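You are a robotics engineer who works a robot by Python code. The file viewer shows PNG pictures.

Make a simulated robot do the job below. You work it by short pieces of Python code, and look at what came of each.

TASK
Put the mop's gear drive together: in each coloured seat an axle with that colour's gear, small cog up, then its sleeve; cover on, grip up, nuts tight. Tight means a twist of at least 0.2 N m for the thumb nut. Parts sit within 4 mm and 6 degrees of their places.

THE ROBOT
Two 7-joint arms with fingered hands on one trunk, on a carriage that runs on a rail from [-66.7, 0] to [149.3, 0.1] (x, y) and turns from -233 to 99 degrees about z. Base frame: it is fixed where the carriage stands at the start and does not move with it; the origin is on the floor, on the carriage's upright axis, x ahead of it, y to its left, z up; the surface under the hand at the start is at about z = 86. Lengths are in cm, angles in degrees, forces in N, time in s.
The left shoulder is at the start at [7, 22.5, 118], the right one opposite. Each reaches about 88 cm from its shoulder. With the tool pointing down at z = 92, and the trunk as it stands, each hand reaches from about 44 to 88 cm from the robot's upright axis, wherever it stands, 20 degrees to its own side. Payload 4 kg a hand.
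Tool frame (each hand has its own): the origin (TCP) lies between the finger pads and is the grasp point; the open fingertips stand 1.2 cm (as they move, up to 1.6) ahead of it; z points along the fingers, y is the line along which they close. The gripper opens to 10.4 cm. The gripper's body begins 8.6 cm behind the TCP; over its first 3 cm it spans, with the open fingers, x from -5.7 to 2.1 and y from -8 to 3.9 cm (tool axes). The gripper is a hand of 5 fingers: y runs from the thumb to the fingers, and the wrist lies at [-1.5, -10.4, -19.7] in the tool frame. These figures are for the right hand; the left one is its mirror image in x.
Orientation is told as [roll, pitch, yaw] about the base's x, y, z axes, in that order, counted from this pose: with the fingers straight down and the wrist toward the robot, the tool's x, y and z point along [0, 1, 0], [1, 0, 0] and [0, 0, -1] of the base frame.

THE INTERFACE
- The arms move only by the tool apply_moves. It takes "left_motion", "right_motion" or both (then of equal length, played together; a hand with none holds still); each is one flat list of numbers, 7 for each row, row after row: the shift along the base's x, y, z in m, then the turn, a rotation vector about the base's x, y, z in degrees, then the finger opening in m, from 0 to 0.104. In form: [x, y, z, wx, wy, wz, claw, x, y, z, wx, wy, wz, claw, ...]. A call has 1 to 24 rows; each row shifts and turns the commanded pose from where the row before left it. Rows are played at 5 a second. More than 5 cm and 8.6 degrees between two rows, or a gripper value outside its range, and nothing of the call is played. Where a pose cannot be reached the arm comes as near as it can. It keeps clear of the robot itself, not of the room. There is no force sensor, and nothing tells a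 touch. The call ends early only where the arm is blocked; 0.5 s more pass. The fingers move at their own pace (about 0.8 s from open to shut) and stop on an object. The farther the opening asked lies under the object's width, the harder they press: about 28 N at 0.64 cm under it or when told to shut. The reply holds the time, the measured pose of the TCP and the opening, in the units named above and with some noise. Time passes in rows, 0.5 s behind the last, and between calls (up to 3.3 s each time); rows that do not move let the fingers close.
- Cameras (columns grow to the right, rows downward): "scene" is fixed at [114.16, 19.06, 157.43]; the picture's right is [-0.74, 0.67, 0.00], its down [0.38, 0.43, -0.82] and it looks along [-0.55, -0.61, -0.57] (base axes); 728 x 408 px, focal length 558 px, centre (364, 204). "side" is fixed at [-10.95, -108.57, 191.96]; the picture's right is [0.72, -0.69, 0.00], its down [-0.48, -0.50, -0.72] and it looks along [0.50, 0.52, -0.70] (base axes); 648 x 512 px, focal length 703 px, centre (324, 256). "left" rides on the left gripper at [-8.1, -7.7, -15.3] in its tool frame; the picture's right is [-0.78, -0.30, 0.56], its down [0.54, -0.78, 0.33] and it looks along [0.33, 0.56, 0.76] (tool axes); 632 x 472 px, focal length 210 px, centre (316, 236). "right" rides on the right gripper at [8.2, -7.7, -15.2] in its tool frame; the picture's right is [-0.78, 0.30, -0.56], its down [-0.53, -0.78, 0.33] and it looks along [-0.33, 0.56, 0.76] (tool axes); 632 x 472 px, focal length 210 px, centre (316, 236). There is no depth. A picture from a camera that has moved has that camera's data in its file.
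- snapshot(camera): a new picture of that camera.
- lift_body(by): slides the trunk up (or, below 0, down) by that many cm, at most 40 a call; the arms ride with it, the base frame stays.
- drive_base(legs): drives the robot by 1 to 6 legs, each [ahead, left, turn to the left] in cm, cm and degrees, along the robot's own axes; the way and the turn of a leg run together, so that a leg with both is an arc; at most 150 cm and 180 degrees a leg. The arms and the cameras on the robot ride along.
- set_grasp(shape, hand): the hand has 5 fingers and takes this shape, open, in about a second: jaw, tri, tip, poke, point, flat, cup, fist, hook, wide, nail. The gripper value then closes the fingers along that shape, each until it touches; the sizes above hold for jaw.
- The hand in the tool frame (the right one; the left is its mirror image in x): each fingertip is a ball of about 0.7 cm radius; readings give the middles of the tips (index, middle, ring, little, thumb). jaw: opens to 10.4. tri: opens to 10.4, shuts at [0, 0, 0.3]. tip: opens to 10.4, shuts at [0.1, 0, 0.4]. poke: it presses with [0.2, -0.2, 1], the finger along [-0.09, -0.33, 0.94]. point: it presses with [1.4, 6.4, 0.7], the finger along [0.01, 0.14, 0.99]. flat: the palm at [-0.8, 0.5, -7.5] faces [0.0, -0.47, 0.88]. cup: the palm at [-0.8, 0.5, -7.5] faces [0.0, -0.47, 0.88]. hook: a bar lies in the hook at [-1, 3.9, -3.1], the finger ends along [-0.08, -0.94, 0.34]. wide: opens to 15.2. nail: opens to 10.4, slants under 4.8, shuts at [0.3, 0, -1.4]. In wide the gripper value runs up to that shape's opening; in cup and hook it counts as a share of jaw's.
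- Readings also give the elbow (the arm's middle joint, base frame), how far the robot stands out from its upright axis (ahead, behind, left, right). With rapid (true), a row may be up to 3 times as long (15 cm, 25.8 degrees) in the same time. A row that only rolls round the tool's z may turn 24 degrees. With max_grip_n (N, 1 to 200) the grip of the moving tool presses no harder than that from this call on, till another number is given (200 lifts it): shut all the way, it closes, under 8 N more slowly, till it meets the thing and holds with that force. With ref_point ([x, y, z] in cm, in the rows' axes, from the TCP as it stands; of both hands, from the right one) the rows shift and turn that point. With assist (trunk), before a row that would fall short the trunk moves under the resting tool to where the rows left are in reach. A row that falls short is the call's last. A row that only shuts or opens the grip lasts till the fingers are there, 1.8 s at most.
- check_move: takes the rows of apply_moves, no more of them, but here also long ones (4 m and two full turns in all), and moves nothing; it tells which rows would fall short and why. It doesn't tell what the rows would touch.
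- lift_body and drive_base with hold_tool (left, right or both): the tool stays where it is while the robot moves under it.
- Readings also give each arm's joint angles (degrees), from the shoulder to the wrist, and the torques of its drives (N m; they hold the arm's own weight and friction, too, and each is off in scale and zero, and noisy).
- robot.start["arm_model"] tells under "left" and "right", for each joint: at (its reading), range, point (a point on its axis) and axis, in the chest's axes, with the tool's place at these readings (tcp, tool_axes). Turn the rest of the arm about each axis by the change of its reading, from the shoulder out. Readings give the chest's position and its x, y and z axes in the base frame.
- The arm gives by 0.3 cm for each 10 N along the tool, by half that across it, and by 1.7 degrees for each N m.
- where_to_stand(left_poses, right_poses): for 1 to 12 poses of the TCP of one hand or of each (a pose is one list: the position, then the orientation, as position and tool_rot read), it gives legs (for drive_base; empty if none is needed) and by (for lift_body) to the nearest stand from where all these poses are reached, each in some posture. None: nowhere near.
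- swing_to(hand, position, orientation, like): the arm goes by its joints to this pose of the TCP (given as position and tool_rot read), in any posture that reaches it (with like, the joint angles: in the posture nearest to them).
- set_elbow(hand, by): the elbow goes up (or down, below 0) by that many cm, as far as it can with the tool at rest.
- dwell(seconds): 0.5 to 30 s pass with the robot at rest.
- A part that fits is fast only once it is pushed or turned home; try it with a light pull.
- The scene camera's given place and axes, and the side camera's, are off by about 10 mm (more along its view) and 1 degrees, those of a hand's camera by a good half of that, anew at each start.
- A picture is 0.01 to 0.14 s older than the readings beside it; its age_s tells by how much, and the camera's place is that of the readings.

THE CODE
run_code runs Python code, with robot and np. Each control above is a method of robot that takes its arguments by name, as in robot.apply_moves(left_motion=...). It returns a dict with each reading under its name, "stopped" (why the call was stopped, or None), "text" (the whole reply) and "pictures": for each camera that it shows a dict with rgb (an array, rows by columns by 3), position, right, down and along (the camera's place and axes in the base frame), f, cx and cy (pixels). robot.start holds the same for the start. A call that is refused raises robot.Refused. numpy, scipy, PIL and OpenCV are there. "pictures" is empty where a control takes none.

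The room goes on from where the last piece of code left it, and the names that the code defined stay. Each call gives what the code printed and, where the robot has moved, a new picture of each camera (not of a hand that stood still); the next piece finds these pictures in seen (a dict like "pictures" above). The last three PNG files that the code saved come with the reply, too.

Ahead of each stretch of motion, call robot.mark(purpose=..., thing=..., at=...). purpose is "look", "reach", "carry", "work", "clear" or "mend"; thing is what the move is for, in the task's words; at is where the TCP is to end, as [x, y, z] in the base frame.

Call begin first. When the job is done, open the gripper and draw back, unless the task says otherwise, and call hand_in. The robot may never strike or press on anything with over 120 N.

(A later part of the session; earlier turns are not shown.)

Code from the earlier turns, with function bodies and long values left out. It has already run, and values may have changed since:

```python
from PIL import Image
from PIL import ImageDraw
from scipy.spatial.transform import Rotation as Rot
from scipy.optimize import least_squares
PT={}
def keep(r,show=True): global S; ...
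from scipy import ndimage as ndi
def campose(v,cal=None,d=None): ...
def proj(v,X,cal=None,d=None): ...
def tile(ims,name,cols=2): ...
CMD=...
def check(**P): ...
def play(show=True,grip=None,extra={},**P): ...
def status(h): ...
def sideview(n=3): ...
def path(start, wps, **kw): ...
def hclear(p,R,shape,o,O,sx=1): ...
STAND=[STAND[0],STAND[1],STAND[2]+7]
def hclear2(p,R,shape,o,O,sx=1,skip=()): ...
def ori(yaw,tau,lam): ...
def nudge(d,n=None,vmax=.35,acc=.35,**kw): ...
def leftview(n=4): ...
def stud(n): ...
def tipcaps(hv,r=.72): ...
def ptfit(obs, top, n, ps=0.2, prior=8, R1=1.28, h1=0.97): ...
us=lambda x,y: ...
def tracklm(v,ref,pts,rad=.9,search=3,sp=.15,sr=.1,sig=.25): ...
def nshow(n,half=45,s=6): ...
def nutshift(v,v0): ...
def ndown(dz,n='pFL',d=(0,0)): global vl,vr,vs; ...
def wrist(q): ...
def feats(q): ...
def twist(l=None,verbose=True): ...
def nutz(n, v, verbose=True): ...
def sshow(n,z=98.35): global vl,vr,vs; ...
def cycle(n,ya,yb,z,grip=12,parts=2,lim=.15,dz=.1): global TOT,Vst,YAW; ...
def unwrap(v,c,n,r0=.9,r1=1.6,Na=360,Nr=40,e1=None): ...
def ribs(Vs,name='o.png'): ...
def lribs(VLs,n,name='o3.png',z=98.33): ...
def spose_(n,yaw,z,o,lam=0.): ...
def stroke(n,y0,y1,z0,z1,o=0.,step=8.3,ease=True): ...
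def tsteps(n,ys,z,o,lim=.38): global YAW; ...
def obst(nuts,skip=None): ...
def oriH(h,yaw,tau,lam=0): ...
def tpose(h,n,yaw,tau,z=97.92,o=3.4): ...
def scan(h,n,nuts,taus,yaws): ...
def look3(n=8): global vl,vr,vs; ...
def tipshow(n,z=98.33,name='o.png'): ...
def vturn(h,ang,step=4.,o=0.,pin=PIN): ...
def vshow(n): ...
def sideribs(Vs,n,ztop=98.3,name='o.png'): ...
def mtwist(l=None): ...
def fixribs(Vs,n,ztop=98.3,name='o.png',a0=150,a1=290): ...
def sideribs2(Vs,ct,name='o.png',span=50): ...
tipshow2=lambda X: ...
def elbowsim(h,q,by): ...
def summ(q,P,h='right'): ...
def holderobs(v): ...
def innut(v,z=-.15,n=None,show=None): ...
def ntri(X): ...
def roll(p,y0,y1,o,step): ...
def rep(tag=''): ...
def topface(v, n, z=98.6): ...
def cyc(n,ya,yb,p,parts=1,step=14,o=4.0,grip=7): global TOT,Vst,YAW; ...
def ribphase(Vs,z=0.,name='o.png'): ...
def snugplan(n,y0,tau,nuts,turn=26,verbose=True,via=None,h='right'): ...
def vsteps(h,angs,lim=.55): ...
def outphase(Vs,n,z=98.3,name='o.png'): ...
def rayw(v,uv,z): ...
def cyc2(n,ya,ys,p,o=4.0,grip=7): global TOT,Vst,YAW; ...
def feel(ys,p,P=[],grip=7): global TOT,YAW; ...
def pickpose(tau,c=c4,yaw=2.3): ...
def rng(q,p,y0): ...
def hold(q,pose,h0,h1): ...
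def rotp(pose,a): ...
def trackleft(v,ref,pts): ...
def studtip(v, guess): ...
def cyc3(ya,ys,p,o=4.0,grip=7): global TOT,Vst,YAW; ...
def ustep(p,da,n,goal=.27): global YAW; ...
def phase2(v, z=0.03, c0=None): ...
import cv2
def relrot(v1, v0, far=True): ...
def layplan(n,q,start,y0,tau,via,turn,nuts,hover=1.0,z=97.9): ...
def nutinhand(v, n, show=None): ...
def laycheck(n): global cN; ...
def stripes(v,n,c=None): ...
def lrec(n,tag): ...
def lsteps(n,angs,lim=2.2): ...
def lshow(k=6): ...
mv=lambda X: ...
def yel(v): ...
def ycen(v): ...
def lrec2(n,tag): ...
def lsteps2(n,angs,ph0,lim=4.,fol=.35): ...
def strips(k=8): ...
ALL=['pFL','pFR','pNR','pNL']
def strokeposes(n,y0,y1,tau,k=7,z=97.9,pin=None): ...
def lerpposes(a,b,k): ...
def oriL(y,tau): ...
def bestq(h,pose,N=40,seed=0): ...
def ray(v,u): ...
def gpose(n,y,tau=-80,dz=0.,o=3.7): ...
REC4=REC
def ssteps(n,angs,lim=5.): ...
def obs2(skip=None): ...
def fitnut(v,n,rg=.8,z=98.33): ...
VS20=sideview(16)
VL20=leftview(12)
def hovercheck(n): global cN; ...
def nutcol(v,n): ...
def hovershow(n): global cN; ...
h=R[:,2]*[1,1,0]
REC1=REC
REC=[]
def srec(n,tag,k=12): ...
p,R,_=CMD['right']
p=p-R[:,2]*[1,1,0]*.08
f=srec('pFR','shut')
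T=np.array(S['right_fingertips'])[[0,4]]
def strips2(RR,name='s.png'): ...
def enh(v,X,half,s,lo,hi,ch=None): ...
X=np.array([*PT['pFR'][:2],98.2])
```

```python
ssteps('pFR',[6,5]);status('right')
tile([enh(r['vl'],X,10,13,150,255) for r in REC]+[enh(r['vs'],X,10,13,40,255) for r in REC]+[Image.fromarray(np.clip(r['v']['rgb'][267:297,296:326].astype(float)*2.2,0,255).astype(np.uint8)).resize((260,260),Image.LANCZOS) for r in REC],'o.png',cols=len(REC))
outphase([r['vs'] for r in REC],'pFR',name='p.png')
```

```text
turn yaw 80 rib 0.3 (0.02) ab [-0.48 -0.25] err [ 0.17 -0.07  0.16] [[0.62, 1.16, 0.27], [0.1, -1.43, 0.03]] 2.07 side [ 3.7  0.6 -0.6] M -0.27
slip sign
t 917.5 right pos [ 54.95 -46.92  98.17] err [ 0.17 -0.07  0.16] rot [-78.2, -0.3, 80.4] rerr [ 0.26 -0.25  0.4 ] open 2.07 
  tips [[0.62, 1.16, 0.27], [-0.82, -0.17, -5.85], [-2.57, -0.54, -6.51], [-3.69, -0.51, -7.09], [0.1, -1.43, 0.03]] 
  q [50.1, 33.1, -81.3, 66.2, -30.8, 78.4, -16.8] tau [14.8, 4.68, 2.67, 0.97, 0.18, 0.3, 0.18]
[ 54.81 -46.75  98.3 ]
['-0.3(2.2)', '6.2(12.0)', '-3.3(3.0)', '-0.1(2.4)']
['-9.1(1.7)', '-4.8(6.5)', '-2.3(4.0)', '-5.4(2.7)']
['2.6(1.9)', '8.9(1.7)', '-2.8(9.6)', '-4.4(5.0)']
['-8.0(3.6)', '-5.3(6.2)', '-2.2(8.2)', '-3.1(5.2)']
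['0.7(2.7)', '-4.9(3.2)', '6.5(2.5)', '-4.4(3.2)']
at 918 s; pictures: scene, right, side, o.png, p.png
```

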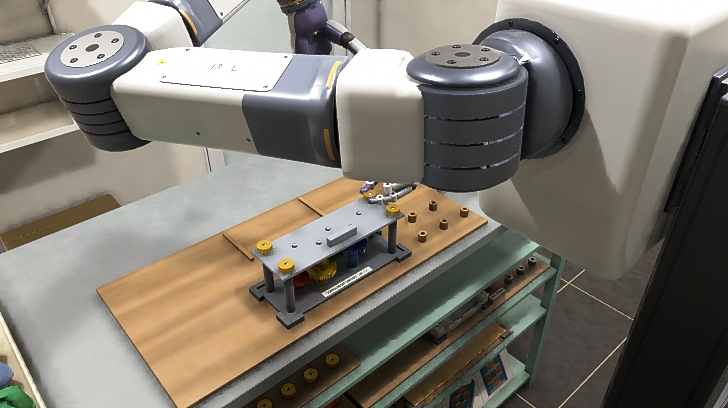

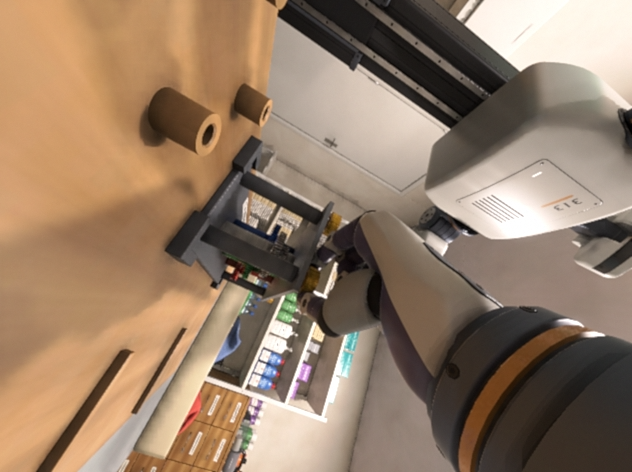

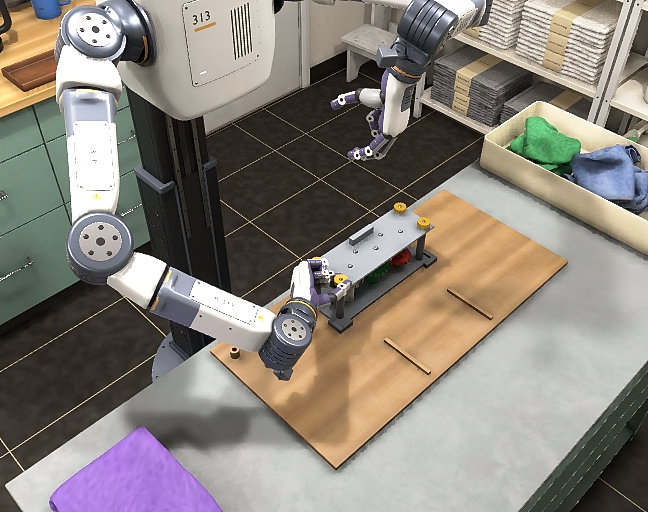

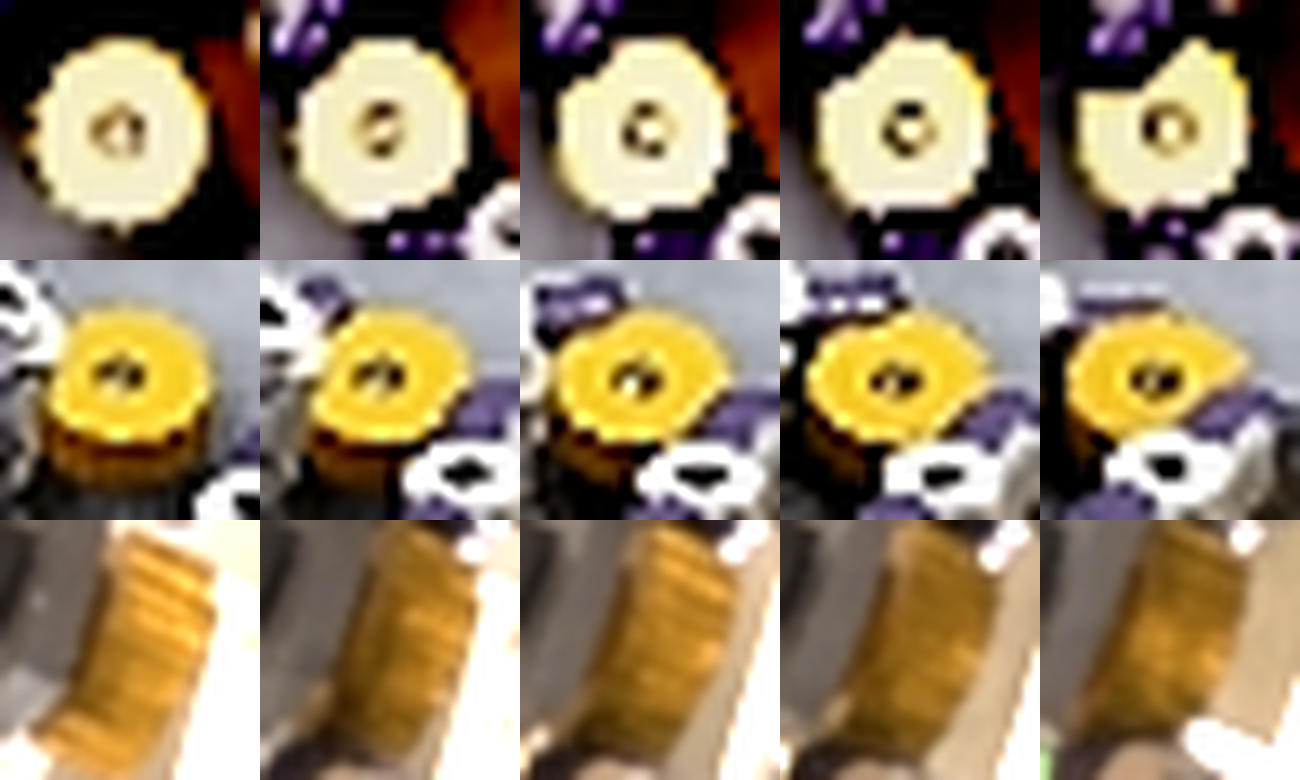

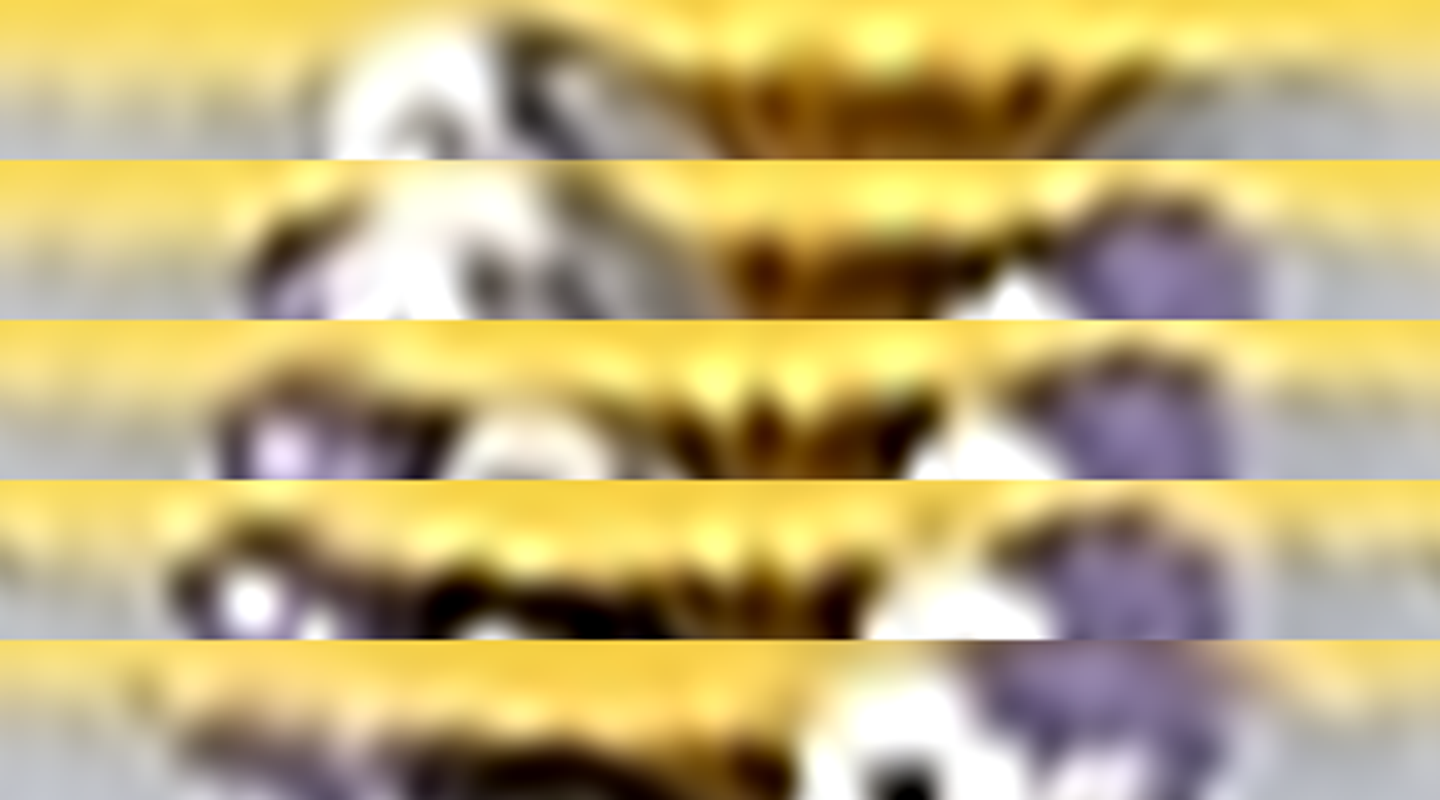

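```python
p,R,_=CMD['right'];play(right=[(p,R,3.7)],show=False);f=srec('pFR','open',16)
look3(10);hovershow('pFR')
outphase([REC[0]['vs'],REC[-1]['vs']],'pFR',name='p.png');outphase([REC[0]['vl'],REC[-1]['vl']],'pFR',name='s.png')
```

```text
open yaw 80 rib 10.1 (0.00) ab [-0.33  0.03] err [ 0.09  0.01 -0.14] [[0.12, 2.54, 0.34], [-0.09, -2.61, 0.29]] 3.64 side [ 0.1 -0.1  0.1] M 0.03
tool [ 54.81 -46.79  97.85] [-78.26  -0.24  80.13]
nut by camera [-0.34  0.   -0.11] by readings [-0.46 -0.04 -0.16]
[ 54.81 -46.75  98.3 ]
['-0.3(2.2)', '6.2(12.0)', '-3.3(3.0)', '-0.1(2.4)']
['-2.5(1.6)', '-4.4(3.2)', '-6.6(9.3)', '-9.6(0.8)']
[ 54.79 -46.92  98.3 ]
['-1.1(3.9)', '3.2(1.4)', '2.3(3.5)', '1.1(4.9)']
['5.9(2.0)', '1.9(6.1)', '-5.6(4.0)', '-2.8(1.8)']
at 920 s; pictures: scene, right, side, o.png, p.png, s.png
```

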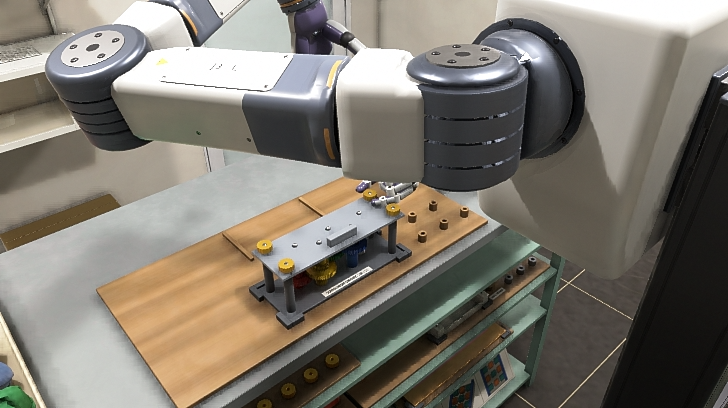

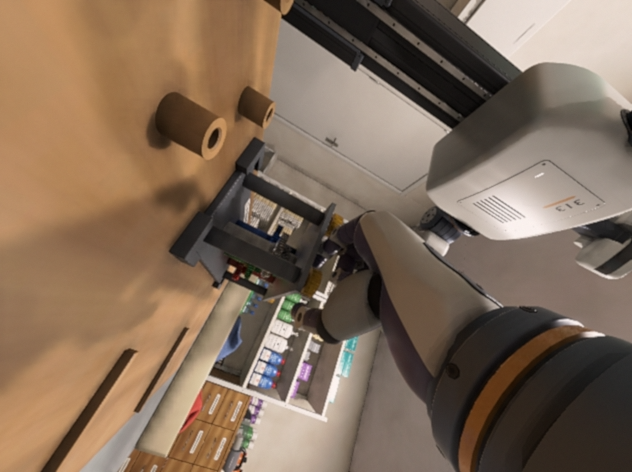

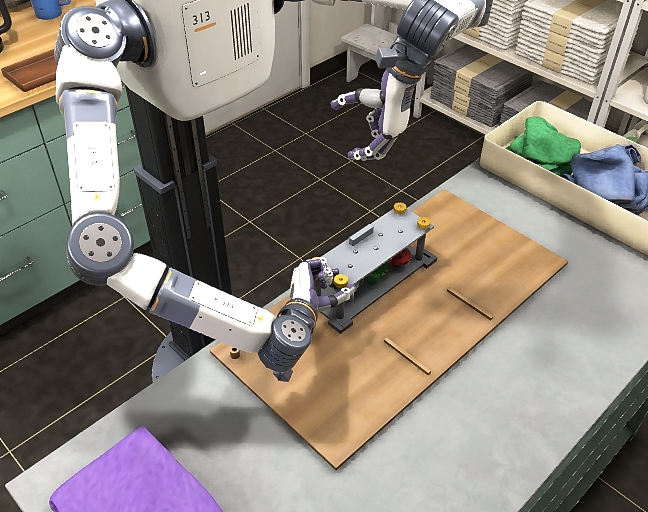

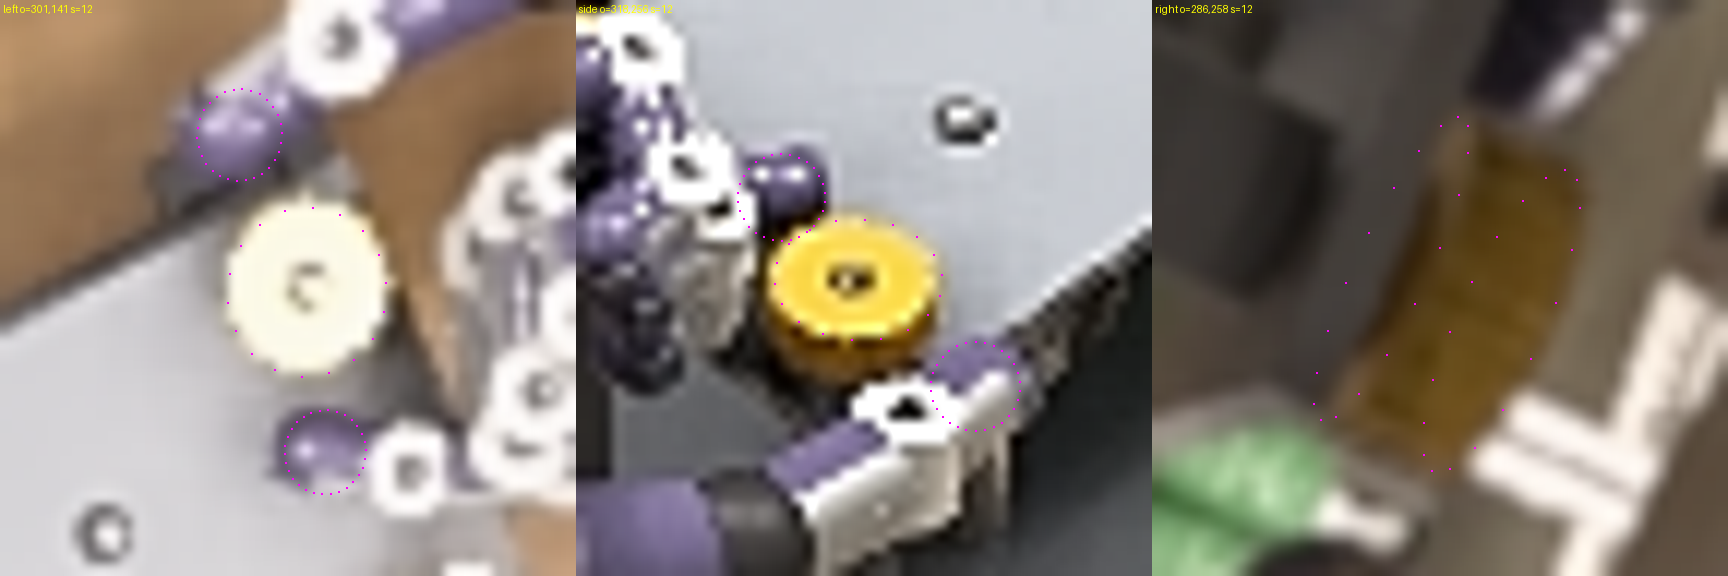

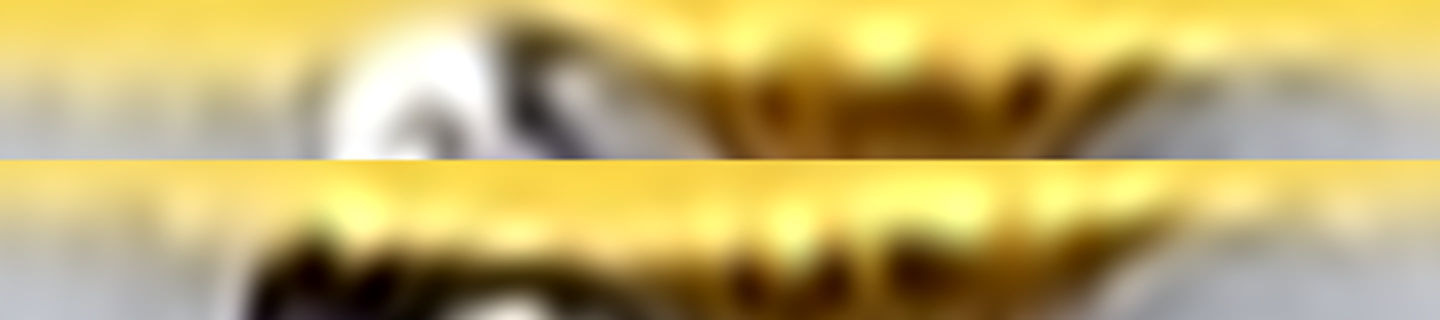

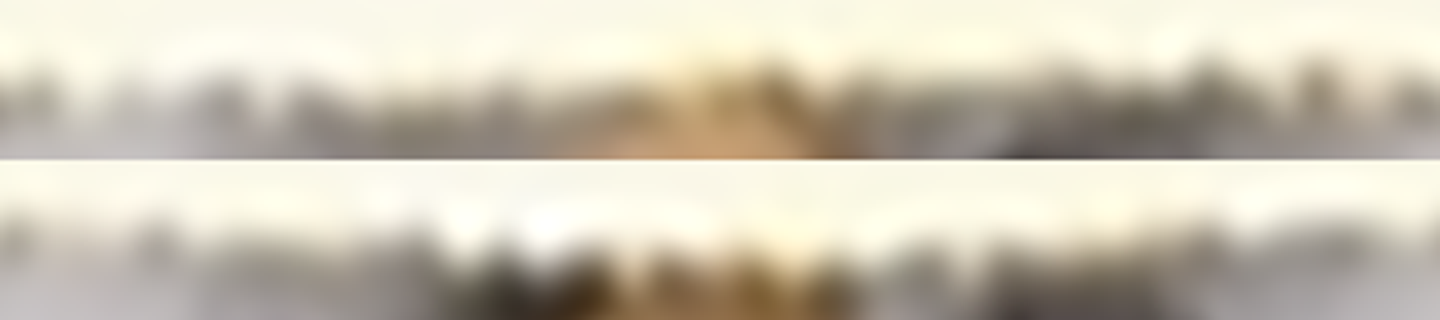

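```python
for nm,RR in(('nut4',REC4),('nut1',REC1),('nut2',REC)):
    print(nm,[round(r['yaw']) for r in RR])
    for a,b in((0,1),(-2,-1)):
        A,B=RR[a]['v'],RR[b]['v']
        print('  ',a,b,'by readings',np.degrees(Rot.from_matrix(B['tR']@A['tR'].T).as_rotvec()).round(2),(B['tp']-A['tp']).round(2))
        try: print('   by picture',relrot(A,B))
        except Exception as e: print(e)
```

```text
nut4 [8, 8, 2, -4, -10, -16, -16, -22, -28, -34, -40, -46, -52, -57, -62, -62]
   0 1 by readings [-0.04 -0.17 -0.13] [-0.16 -0.2   0.13]
   by picture (array([0.33, 0.52, 0.29]), array([-0.17,  0.09, -0.16]), 535, np.float64(0.21616857373311404))
   -2 -1 by readings [ 0.11 -0.02 -0.07] [0.25 0.   0.08]
   by picture (array([-0.16,  0.09,  0.01]), array([-0.07, -0.1 ,  0.07]), 431, np.float64(0.3288778208806633))
nut1 [-79, -79, -85, -91, -97, -97]
   0 1 by readings [-0.06 -0.04 -0.4 ] [-0.27 -0.03 -0.18]
   by picture (array([ 0.04,  0.11, -0.05]), array([-0.34,  0.02, -0.15]), 450, np.float64(0.36831143743091843))
   -2 -1 by readings [ 0.01 -0.07  0.01] [0.41 0.01 0.03]
   by picture (array([-0.02,  0.11,  0.43]), array([-0.03, -0.14,  0.  ]), 359, np.float64(0.25268288456700816))
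nut2 [98, 98, 92, 86, 80, 80]
   0 1 by readings [-0.15  0.12 -0.14] [0.09 0.01 0.03]
   by picture (array([ 0.03,  0.03, -0.08]), array([-0.07, -0.01,  0.03]), 540, np.float64(0.1140510493058855))
   -2 -1 by readings [-0.07 -0.01 -0.15] [-0.15  0.05 -0.08]
   by picture (array([-0.21,  0.02,  0.08]), array([-0.24, -0.07,  0.21]), 519, np.float64(0.25381000741634807))
at 920 s; pictures: none, as the robot has not moved
```

```python
def farrot(A,B,dt=None,depth=220.,show=None):
    # turn of the hand from picture A to picture B (base axes, degrees), from far features; dt: shift of the camera
    g0=cv2.cvtColor(A['rgb'],cv2.COLOR_RGB2GRAY).astype(np.float32);g1=cv2.cvtColor(B['rgb'],cv2.COLOR_RGB2GRAY).astype(np.float32)
    nrm=lambda g:np.clip(128+400*(cv2.GaussianBlur(g,(0,0),.8)/(cv2.GaussianBlur(g,(0,0),8)+10)-.9),0,255).astype(np.uint8)
    g0,g1=nrm(g0),nrm(g1)
    m=np.full(g0.shape,255,np.uint8);cv2.fillPoly(m,[np.array([(275,310),(295,225),(360,190),(415,200),(525,285),(632,315),(632,472),(410,472),(385,380),(290,365)])],0)
    p0=cv2.goodFeaturesToTrack(g0,900,.02,5,mask=m);p1,st,er=cv2.calcOpticalFlowPyrLK(g0,g1,p0,None,winSize=(13,13),maxLevel=1,criteria=(3,50,.002));k=st.ravel()==1;p0=p0[k,0]+.5;p1=p1[k,0]+.5
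    D0=np.array([ray(A,u)[1] for u in p0]);D1=np.array([ray(A,u)[1] for u in p1]);D0/=np.linalg.norm(D0,axis=1)[:,None];D1/=np.linalg.norm(D1,axis=1)[:,None]
    t=campose(A)[1];far=(D0[:,2]>.05)
    for X_,r_ in((np.array([66,-44,98.]),22),(np.array([STAND[0],0,135.]),0)):
        pass
    # leave out the drive and the robot
    az=np.degrees(np.arctan2(D0[:,1],D0[:,0]));el=np.degrees(np.arcsin(D0[:,2]));dd=np.array([PT[n] for n in ALL])[:,:2]-t[:2];a_=np.degrees(np.arctan2(dd[:,1],dd[:,0]));a0=a_[0];rel=(a_-a0+180)%360-180;ra=(az-a0+180)%360-180
    far&=~((ra>rel.min()-8)&(ra<rel.max()+8)&(el<27))
    dt=B['tp']-A['tp'] if dt is None else dt
    X=D0[far]*depth-dt;X/=np.linalg.norm(X,axis=1)[:,None]
    r=least_squares(lambda w:(Rot.from_rotvec(np.radians(w)).apply(D1[far])-X).ravel()*57.3,np.zeros(3),loss='cauchy',f_scale=.03)
    if show:
        im=Image.fromarray(A['rgb']).resize((1264,944));d=ImageDraw.Draw(im);res=np.linalg.norm(r.fun.reshape(-1,3),axis=1)
        for a,b,e in zip(p0[far],p1[far],res): d.line([tuple(a*2),tuple(a*2+(b-a)*40)],fill=(0,255,0) if e<.06 else (255,0,0))
        im.save(show)
    return r.x.round(3),int(far.sum()),np.median(np.abs(r.fun)).round(3)
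for nm,RR in(('nut4',REC4),('nut1',REC1),('nut2',REC)):
    for a,b in((0,1),(-2,-1))+(((5,6),) if nm=='nut4' else ()):
        A,B=RR[a]['v'],RR[b]['v'];print(nm,a,b,(B['tp']-A['tp']).round(2),farrot(A,B,show='o.png' if (nm,a)==('nut4',-2) else None),farrot(A,B,dt=np.zeros(3))[0])
```

```text
nut4 0 1 [-0.16 -0.2   0.13] (array([-0.02, -0.2 , -0.07]), 296, np.float64(0.021)) [-0.01 -0.25 -0.13]
nut4 -2 -1 [0.25 0.   0.08] (array([ 0.16, -0.08, -0.11]), 40, np.float64(0.012)) [ 0.14 -0.05 -0.09]
nut4 5 6 [0. 0. 0.] (array([-0.,  0., -0.]), 279, np.float64(0.001)) [-0.  0. -0.]
nut1 0 1 [-0.27 -0.03 -0.18] (array([-0.15,  0.1 , -0.38]), 47, np.float64(0.013)) [-0.1   0.04 -0.42]
nut1 -2 -1 [0.41 0.01 0.03] (array([-0.04, -0.16, -0.03]), 45, np.float64(0.01)) [-0.04 -0.1   0.05]
nut2 0 1 [0.09 0.01 0.03] (array([-0.03,  0.01, -0.06]), 175, np.float64(0.009)) [-0.03  0.01 -0.07]
nut2 -2 -1 [-0.15  0.05 -0.08] (array([-0.24,  0.13, -0.22]), 194, np.float64(0.016)) [-0.25  0.14 -0.22]
at 920 s; pictures: o.png
```

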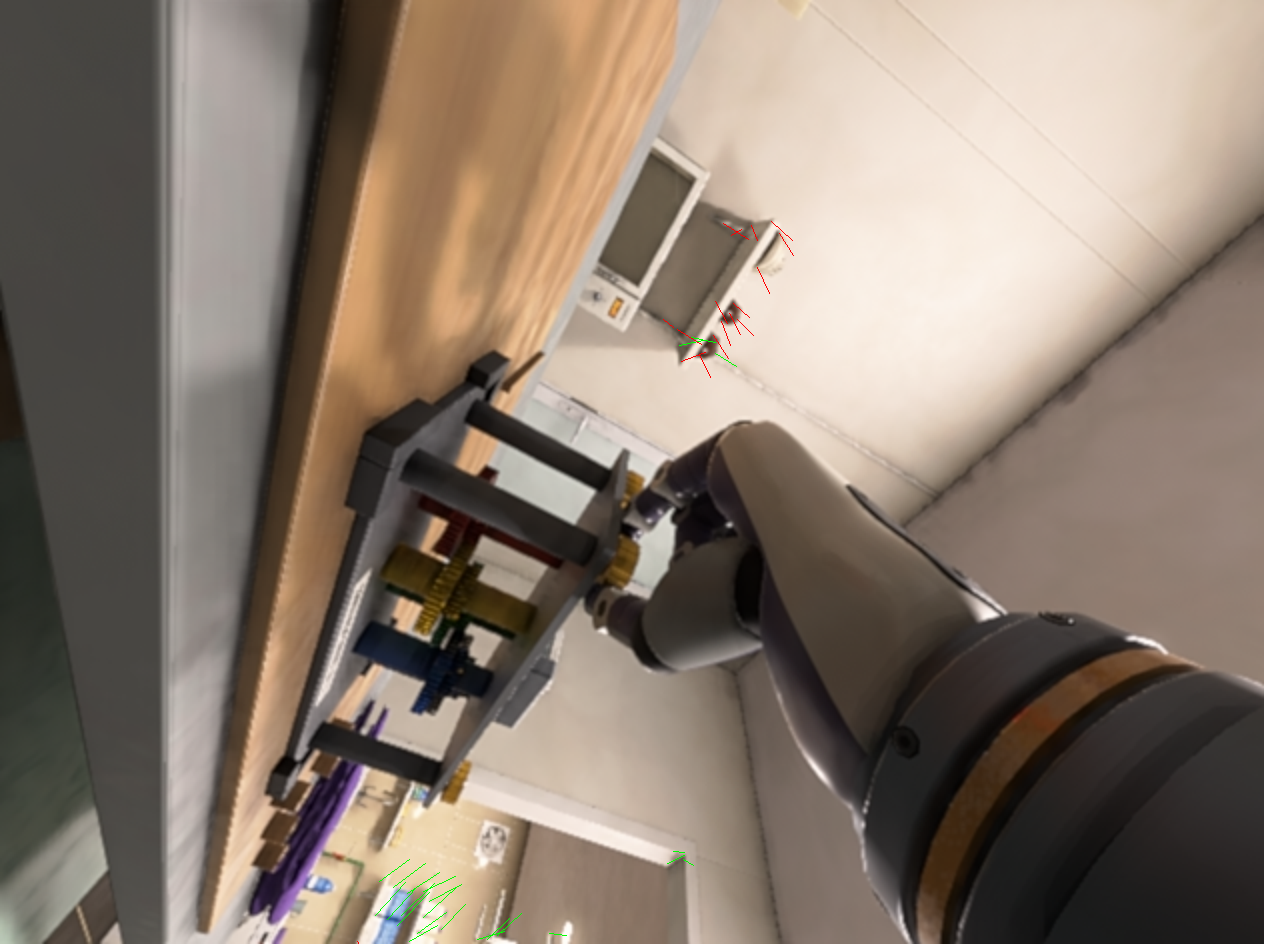

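```python
VSn=sideview(16);VLn=leftview(12)
for n in ALL: print(n,'side before',fitnut(VS20,n,.4).round(2),'now',fitnut(VSn,n,.4).round(2))
for n in('pFR',): print(n,'left before',fitnut(VL20,n,.4).round(2),'now',fitnut(VLn,n,.4).round(2))
outphase([REC[0]['vs']],'pFR',name='p.png');outphase([VSn],'pFR',name='p.png');outphase([REC[0]['vl']],'pFR',name='p.png');outphase([VLn],'pFR',name='p.png')
offL=np.array([.02,.03,-.08]);ZP=97.78
g=gpose('pNR',76,-80);p,R,_=CMD['right']
P=path(CMD['right'],[(p+[0,0,2.2],R,None),(g[0]+[0,0,2.3],g[1],None),(g[0]+[0,0,1.3],g[1],None)],vmax=1.3,wmax=8.3,acc=.6,rnd=.7)
print(min(hclear2(p+offL,R,'tip',o,obs2(),1)[:2] for p,R,o in P[1:]),summ(S['right_joint angles'],P+[gpose('pNR',y,-80) for y in np.arange(76,25,-5)])[0],check(right=P)[:22])
print([(y,hclear2(gpose('pNR',y,-80)[0]+offL,ori(y,-80,0),'tip',3.7,{k:v for k,v in obs2().items() if k[0]=='h'},1,skip=range(0,84))[:2],hclear(gpose('pNR',y,-80)[0]+offL,ori(y,-80,0),'tip',3.7,obst(ALL,'pNR'),1)[:2]) for y in (76,70,62,55,40,25)])
```

```text
pFL side before [-0.    0.08] now [-0.06  0.04]
pFR side before [0.08 0.1 ] now [-0.1   0.06]
pNR side before [-0.04  0.08] now [-0.42  0.4 ]
pNL side before [0.02 0.06] now [-0.04 -0.04]
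pFR left before [ 0.02 -0.06] now [ 0.02 -0.06]
[ 54.81 -46.75  98.3 ]
['-0.3(2.2)', '6.2(12.0)', '-3.3(3.0)', '-0.1(2.4)']
[ 54.66 -46.7   98.3 ]
['-8.6(3.1)', '-9.3(3.4)', '-1.4(11.7)', '-2.8(2.5)']
[ 54.79 -46.92  98.3 ]
['-1.1(3.9)', '3.2(1.4)', '2.3(3.5)', '1.1(4.9)']
[ 54.79 -46.92  98.3 ]
['6.0(2.1)', '1.9(6.0)', '-5.6(4.0)', '-3.0(1.8)']
(0.79, 'pNRn') marg 31 min|j6| 9 end [  5.  47. -56. 113. -18.   9. -39.] arm 0.3 maxstep 6 every row is in reach

[(76, (0.95, 'ha5'), (1.55, 'pNR')), (70, (1.7, 'ha5'), (1.55, 'pNR')), (62, (1.17, 'ha3'), (1.55, 'pNR')), (55, (1.66, 'ha3'), (1.55, 'pNR')), (40, (3.25, 'board'), (1.55, 'pNR')), (25, (4.45, 'table'), (1.55, 'pNR'))]
at 920 s; pictures: scene, side, p.png
```

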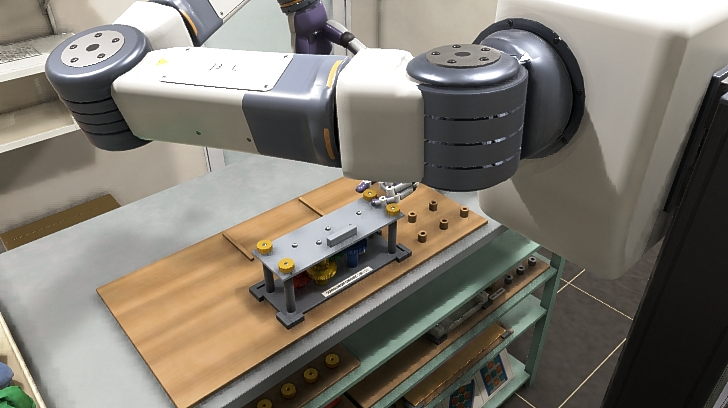

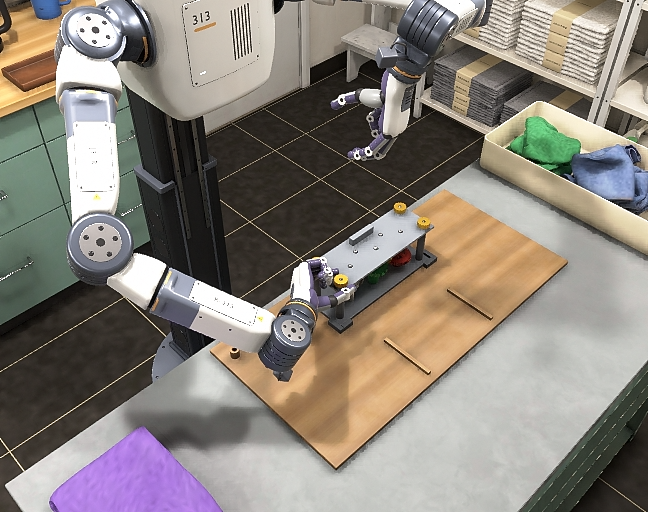

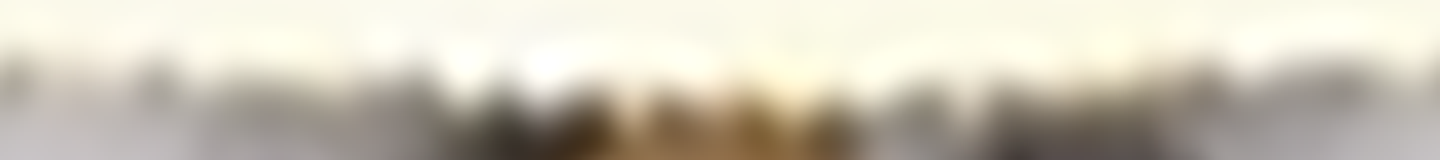

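```python
for n in('pFR','pNR'): PT[n]=np.array(PT[n],float)+[-.06,0,0]
robot.mark(purpose='reach',thing='thumb nut',at=[54.7,-40.4,98.])
play(right=P);REC2=REC;REC=[];CUR='pNR'
look3(10);hovershow('pNR')
```

```text
t 922.3 right pos [ 54.91 -40.27  99.4 ] err [0.1 0.2 0.1] rot [-79.8, -0.1, 76.1] rerr [0.15 0.17 0.1 ] open 3.64 
  tips [[0.12, 2.54, 0.34], [-0.71, -0.48, -4.81], [-2.44, -0.76, -5.53], [-3.7, -0.83, -6.21], [-0.09, -2.61, 0.29]] 
  q [43.3, 43.6, -80.0, 86.4, -31.2, 65.2, -16.6] tau [13.74, 5.58, 5.31, 2.74, 1.04, 0.41, 0.06]
tool [ 54.86 -40.49  99.16] [-79.98   0.04  76.07]
nut by camera [ 1.02 -0.    0.09] by readings [ 0.85  0.02 -0.  ]
at 922 s; pictures: scene, right, side, o.png
```

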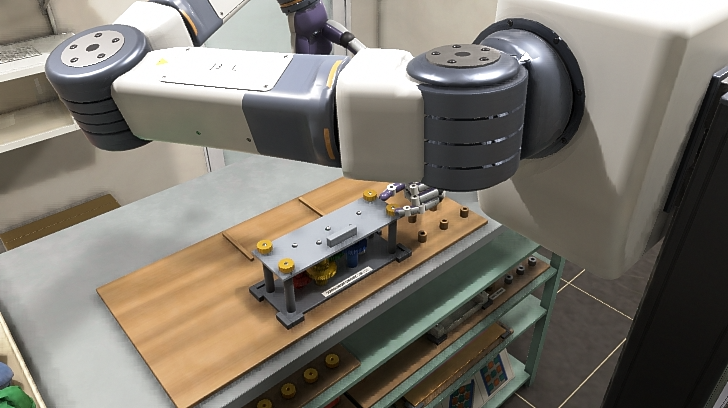

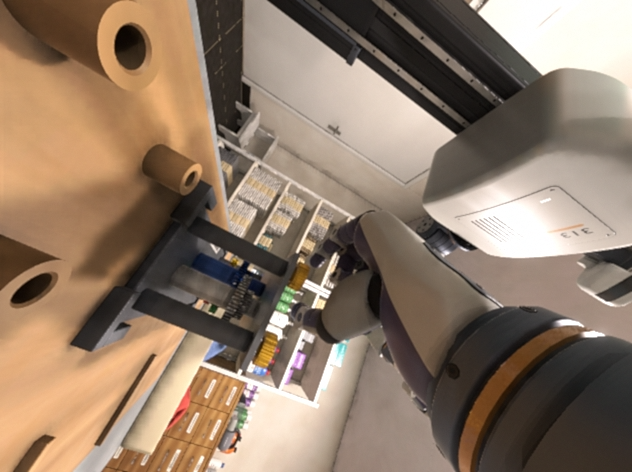

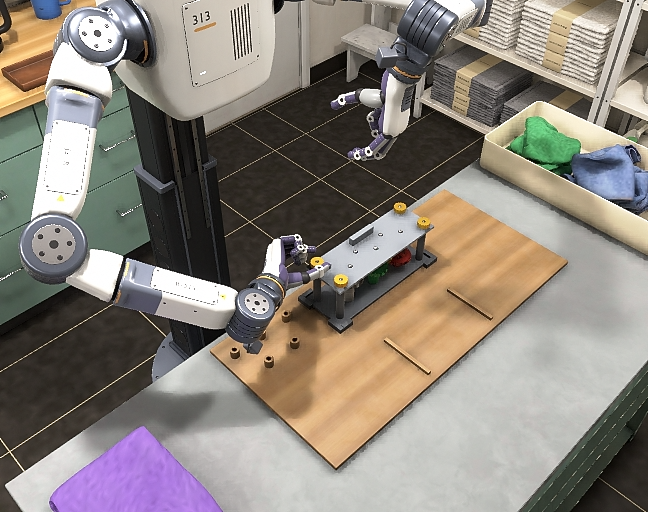

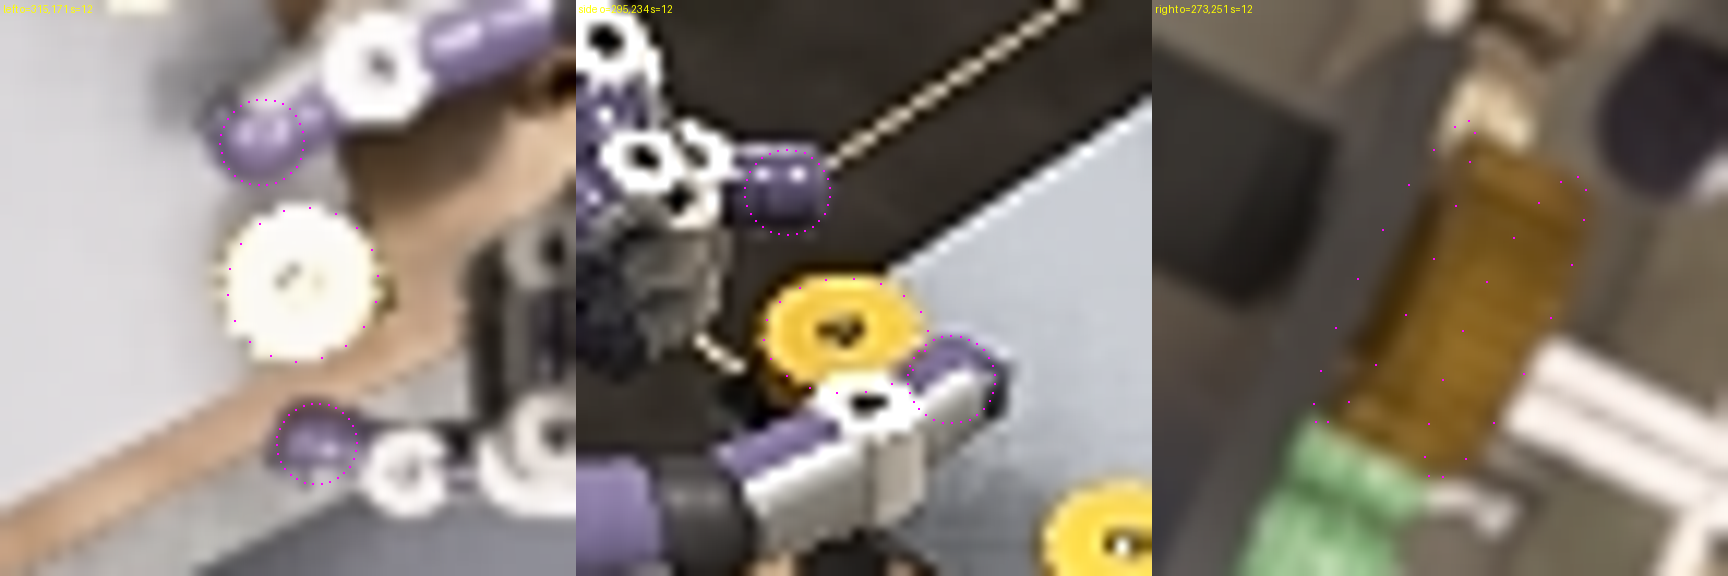

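```python
R=CMD['right'][1];h=R[:,2]*[1,1,0]
nudge(np.array([0,0,-1.42])-.18*h,vmax=.6,acc=.4,show=False)
f=srec('pNR','open',16);look3(8);hovershow('pNR')
outphase([REC[0]['vs']],'pNR',name='p.png');outphase([REC[0]['vl']],'pNR',name='s.png')
```

```text
open yaw 76 rib 6.5 (0.01) ab [-0.29  0.03] err [ 0.02 -0.03 -0.01] [[0.12, 2.54, 0.34], [-0.09, -2.61, 0.29]] 3.64 side [ 0.5 -0.1  0. ] M 0.02
tool [ 54.59 -40.53  97.77] [-80.18  -0.08  75.76]
nut by camera [-0.43  0.08  0.11] by readings [-0.57  0.13  0.01]
[ 54.75 -40.28  98.3 ]
['-11.2(1.5)', '9.0(2.3)', '-9.6(9.2)', '10.5(3.6)']
[ 54.82 -40.46  98.3 ]
['9.6(3.0)', '-9.2(2.4)', '6.2(3.4)', '5.5(2.9)']
at 923 s; pictures: scene, right, side, o.png, p.png, s.png
```

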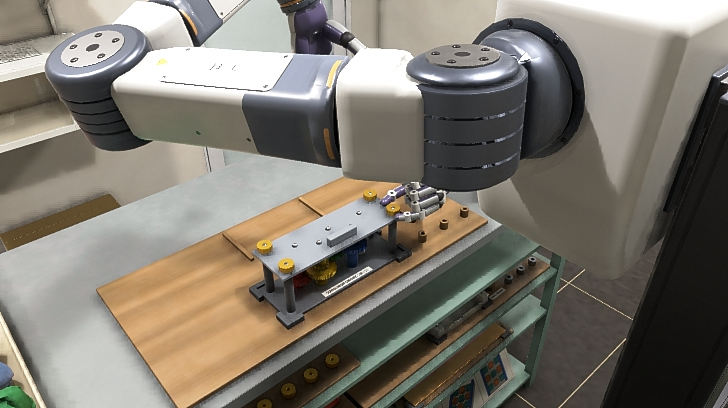

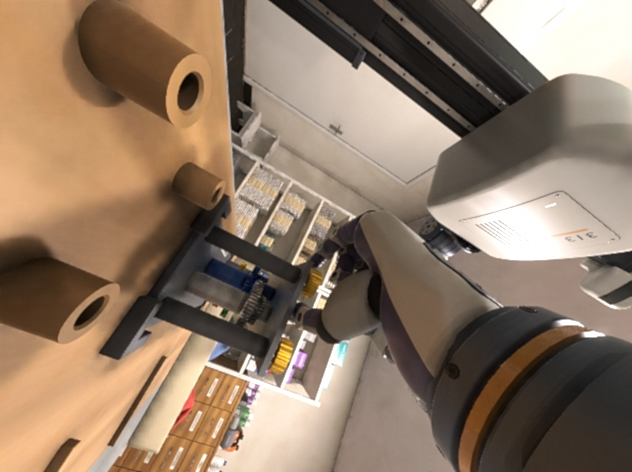

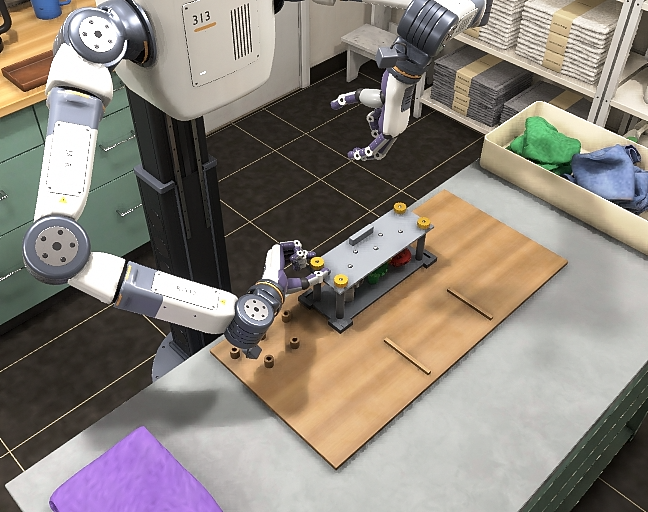

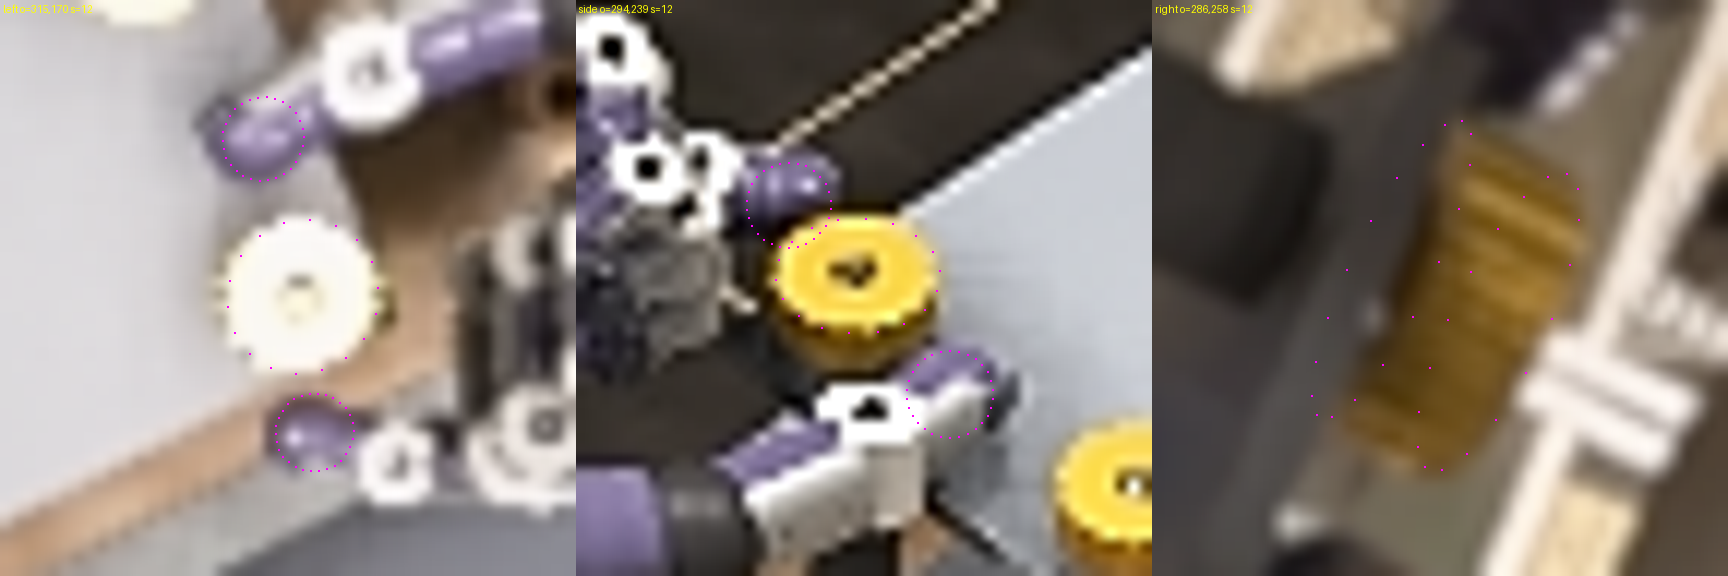

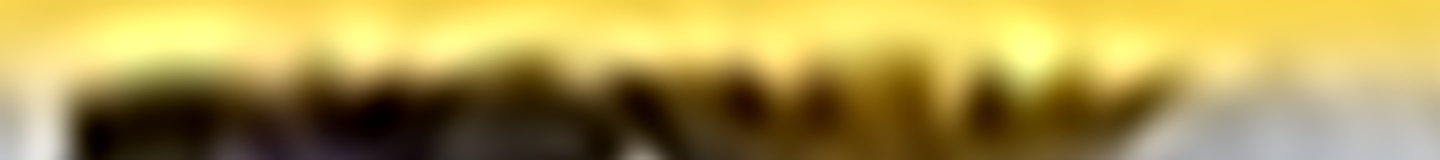

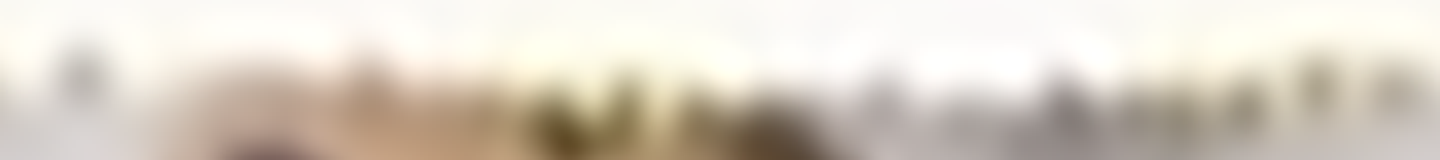

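```python
robot.mark(purpose='work',thing='thumb nut',at=[54.7,-40.4,97.9])
p,R,_=CMD['right'];p=p+R[:,1]*.13+[0,0,.03]
play(right=[(p,R,0.),(p,R,0.)],grip=20,show=False)
f=srec('pNR','shut');T=np.array(S['right_fingertips'])[[0,4]]
if T[0,1]-T[1,1]>3.0 and np.linalg.norm(f)<5: ssteps('pNR',[6,6])
X=np.array([*PT['pNR'][:2],98.2])
def show3(RR):
    tile([enh(r['vl'],X,10,14,120,255) for r in RR]+[enh(r['vs'],X,10,14,20,255) for r in RR]+[Image.fromarray(np.clip(r['v']['rgb'][264:299,294:329].astype(float)*1.8,0,255).astype(np.uint8)).resize((280,280),Image.LANCZOS) for r in RR],'o.png',cols=len(RR))
show3(REC);outphase([r['vs'] for r in REC],'pNR',name='p.png');outphase([r['vl'] for r in REC],'pNR',name='s.png')
```

```text
shut yaw 76 rib 0.5 (0.01) ab [-0.27  0.05] err [ 0.02 -0.01 -0.06] [[-0.03, 1.84, 0.36], [-0.02, -1.97, 0.34]] 2.13 side [ 0.4 -0.3  0.1] M 0.08
turn yaw 70 rib 5.8 (0.01) ab [-0.37  0.1 ] err [ 0.31 -0.01 -0.05] [[-0.04, 1.51, 0.28], [0.04, -1.74, 0.27]] 1.88 side [ 0.5  1.6 -0.9] M -0.41
turn yaw 64 rib 17.0 (0.01) ab [-0.4   0.37] err [0.12 0.07 0.1 ] [[0.66, 0.78, 0.22], [-0.08, -1.55, 0.32]] 1.78 side [ 0.3 -0.2  0.1] M -0.00
slip sign
[ 54.75 -40.28  98.3 ]
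['-11.2(1.5)', '9.0(2.3)', '-9.6(9.2)', '10.5(3.6)']
['6.3(2.4)', '-11.0(3.4)', '-9.9(12.5)', '9.9(3.8)']
['1.7(6.1)', '9.6(4.7)', '-9.5(10.3)', '10.4(2.9)']
['4.0(5.2)', '10.9(1.7)', '6.8(1.4)', '-9.2(2.6)']
[ 54.82 -40.46  98.3 ]
['9.6(3.0)', '-9.2(2.4)', '6.2(3.4)', '5.5(2.9)']
['10.2(5.0)', '-9.7(2.5)', '5.8(3.5)', '5.9(3.4)']
['-1.2(1.8)', '-4.5(3.7)', '1.8(0.5)', '-2.7(2.3)']
['9.9(1.9)', '4.1(2.2)', '-7.3(4.3)', '-3.6(1.5)']
at 929 s; pictures: scene, right, side, o.png, p.png, s.png
```

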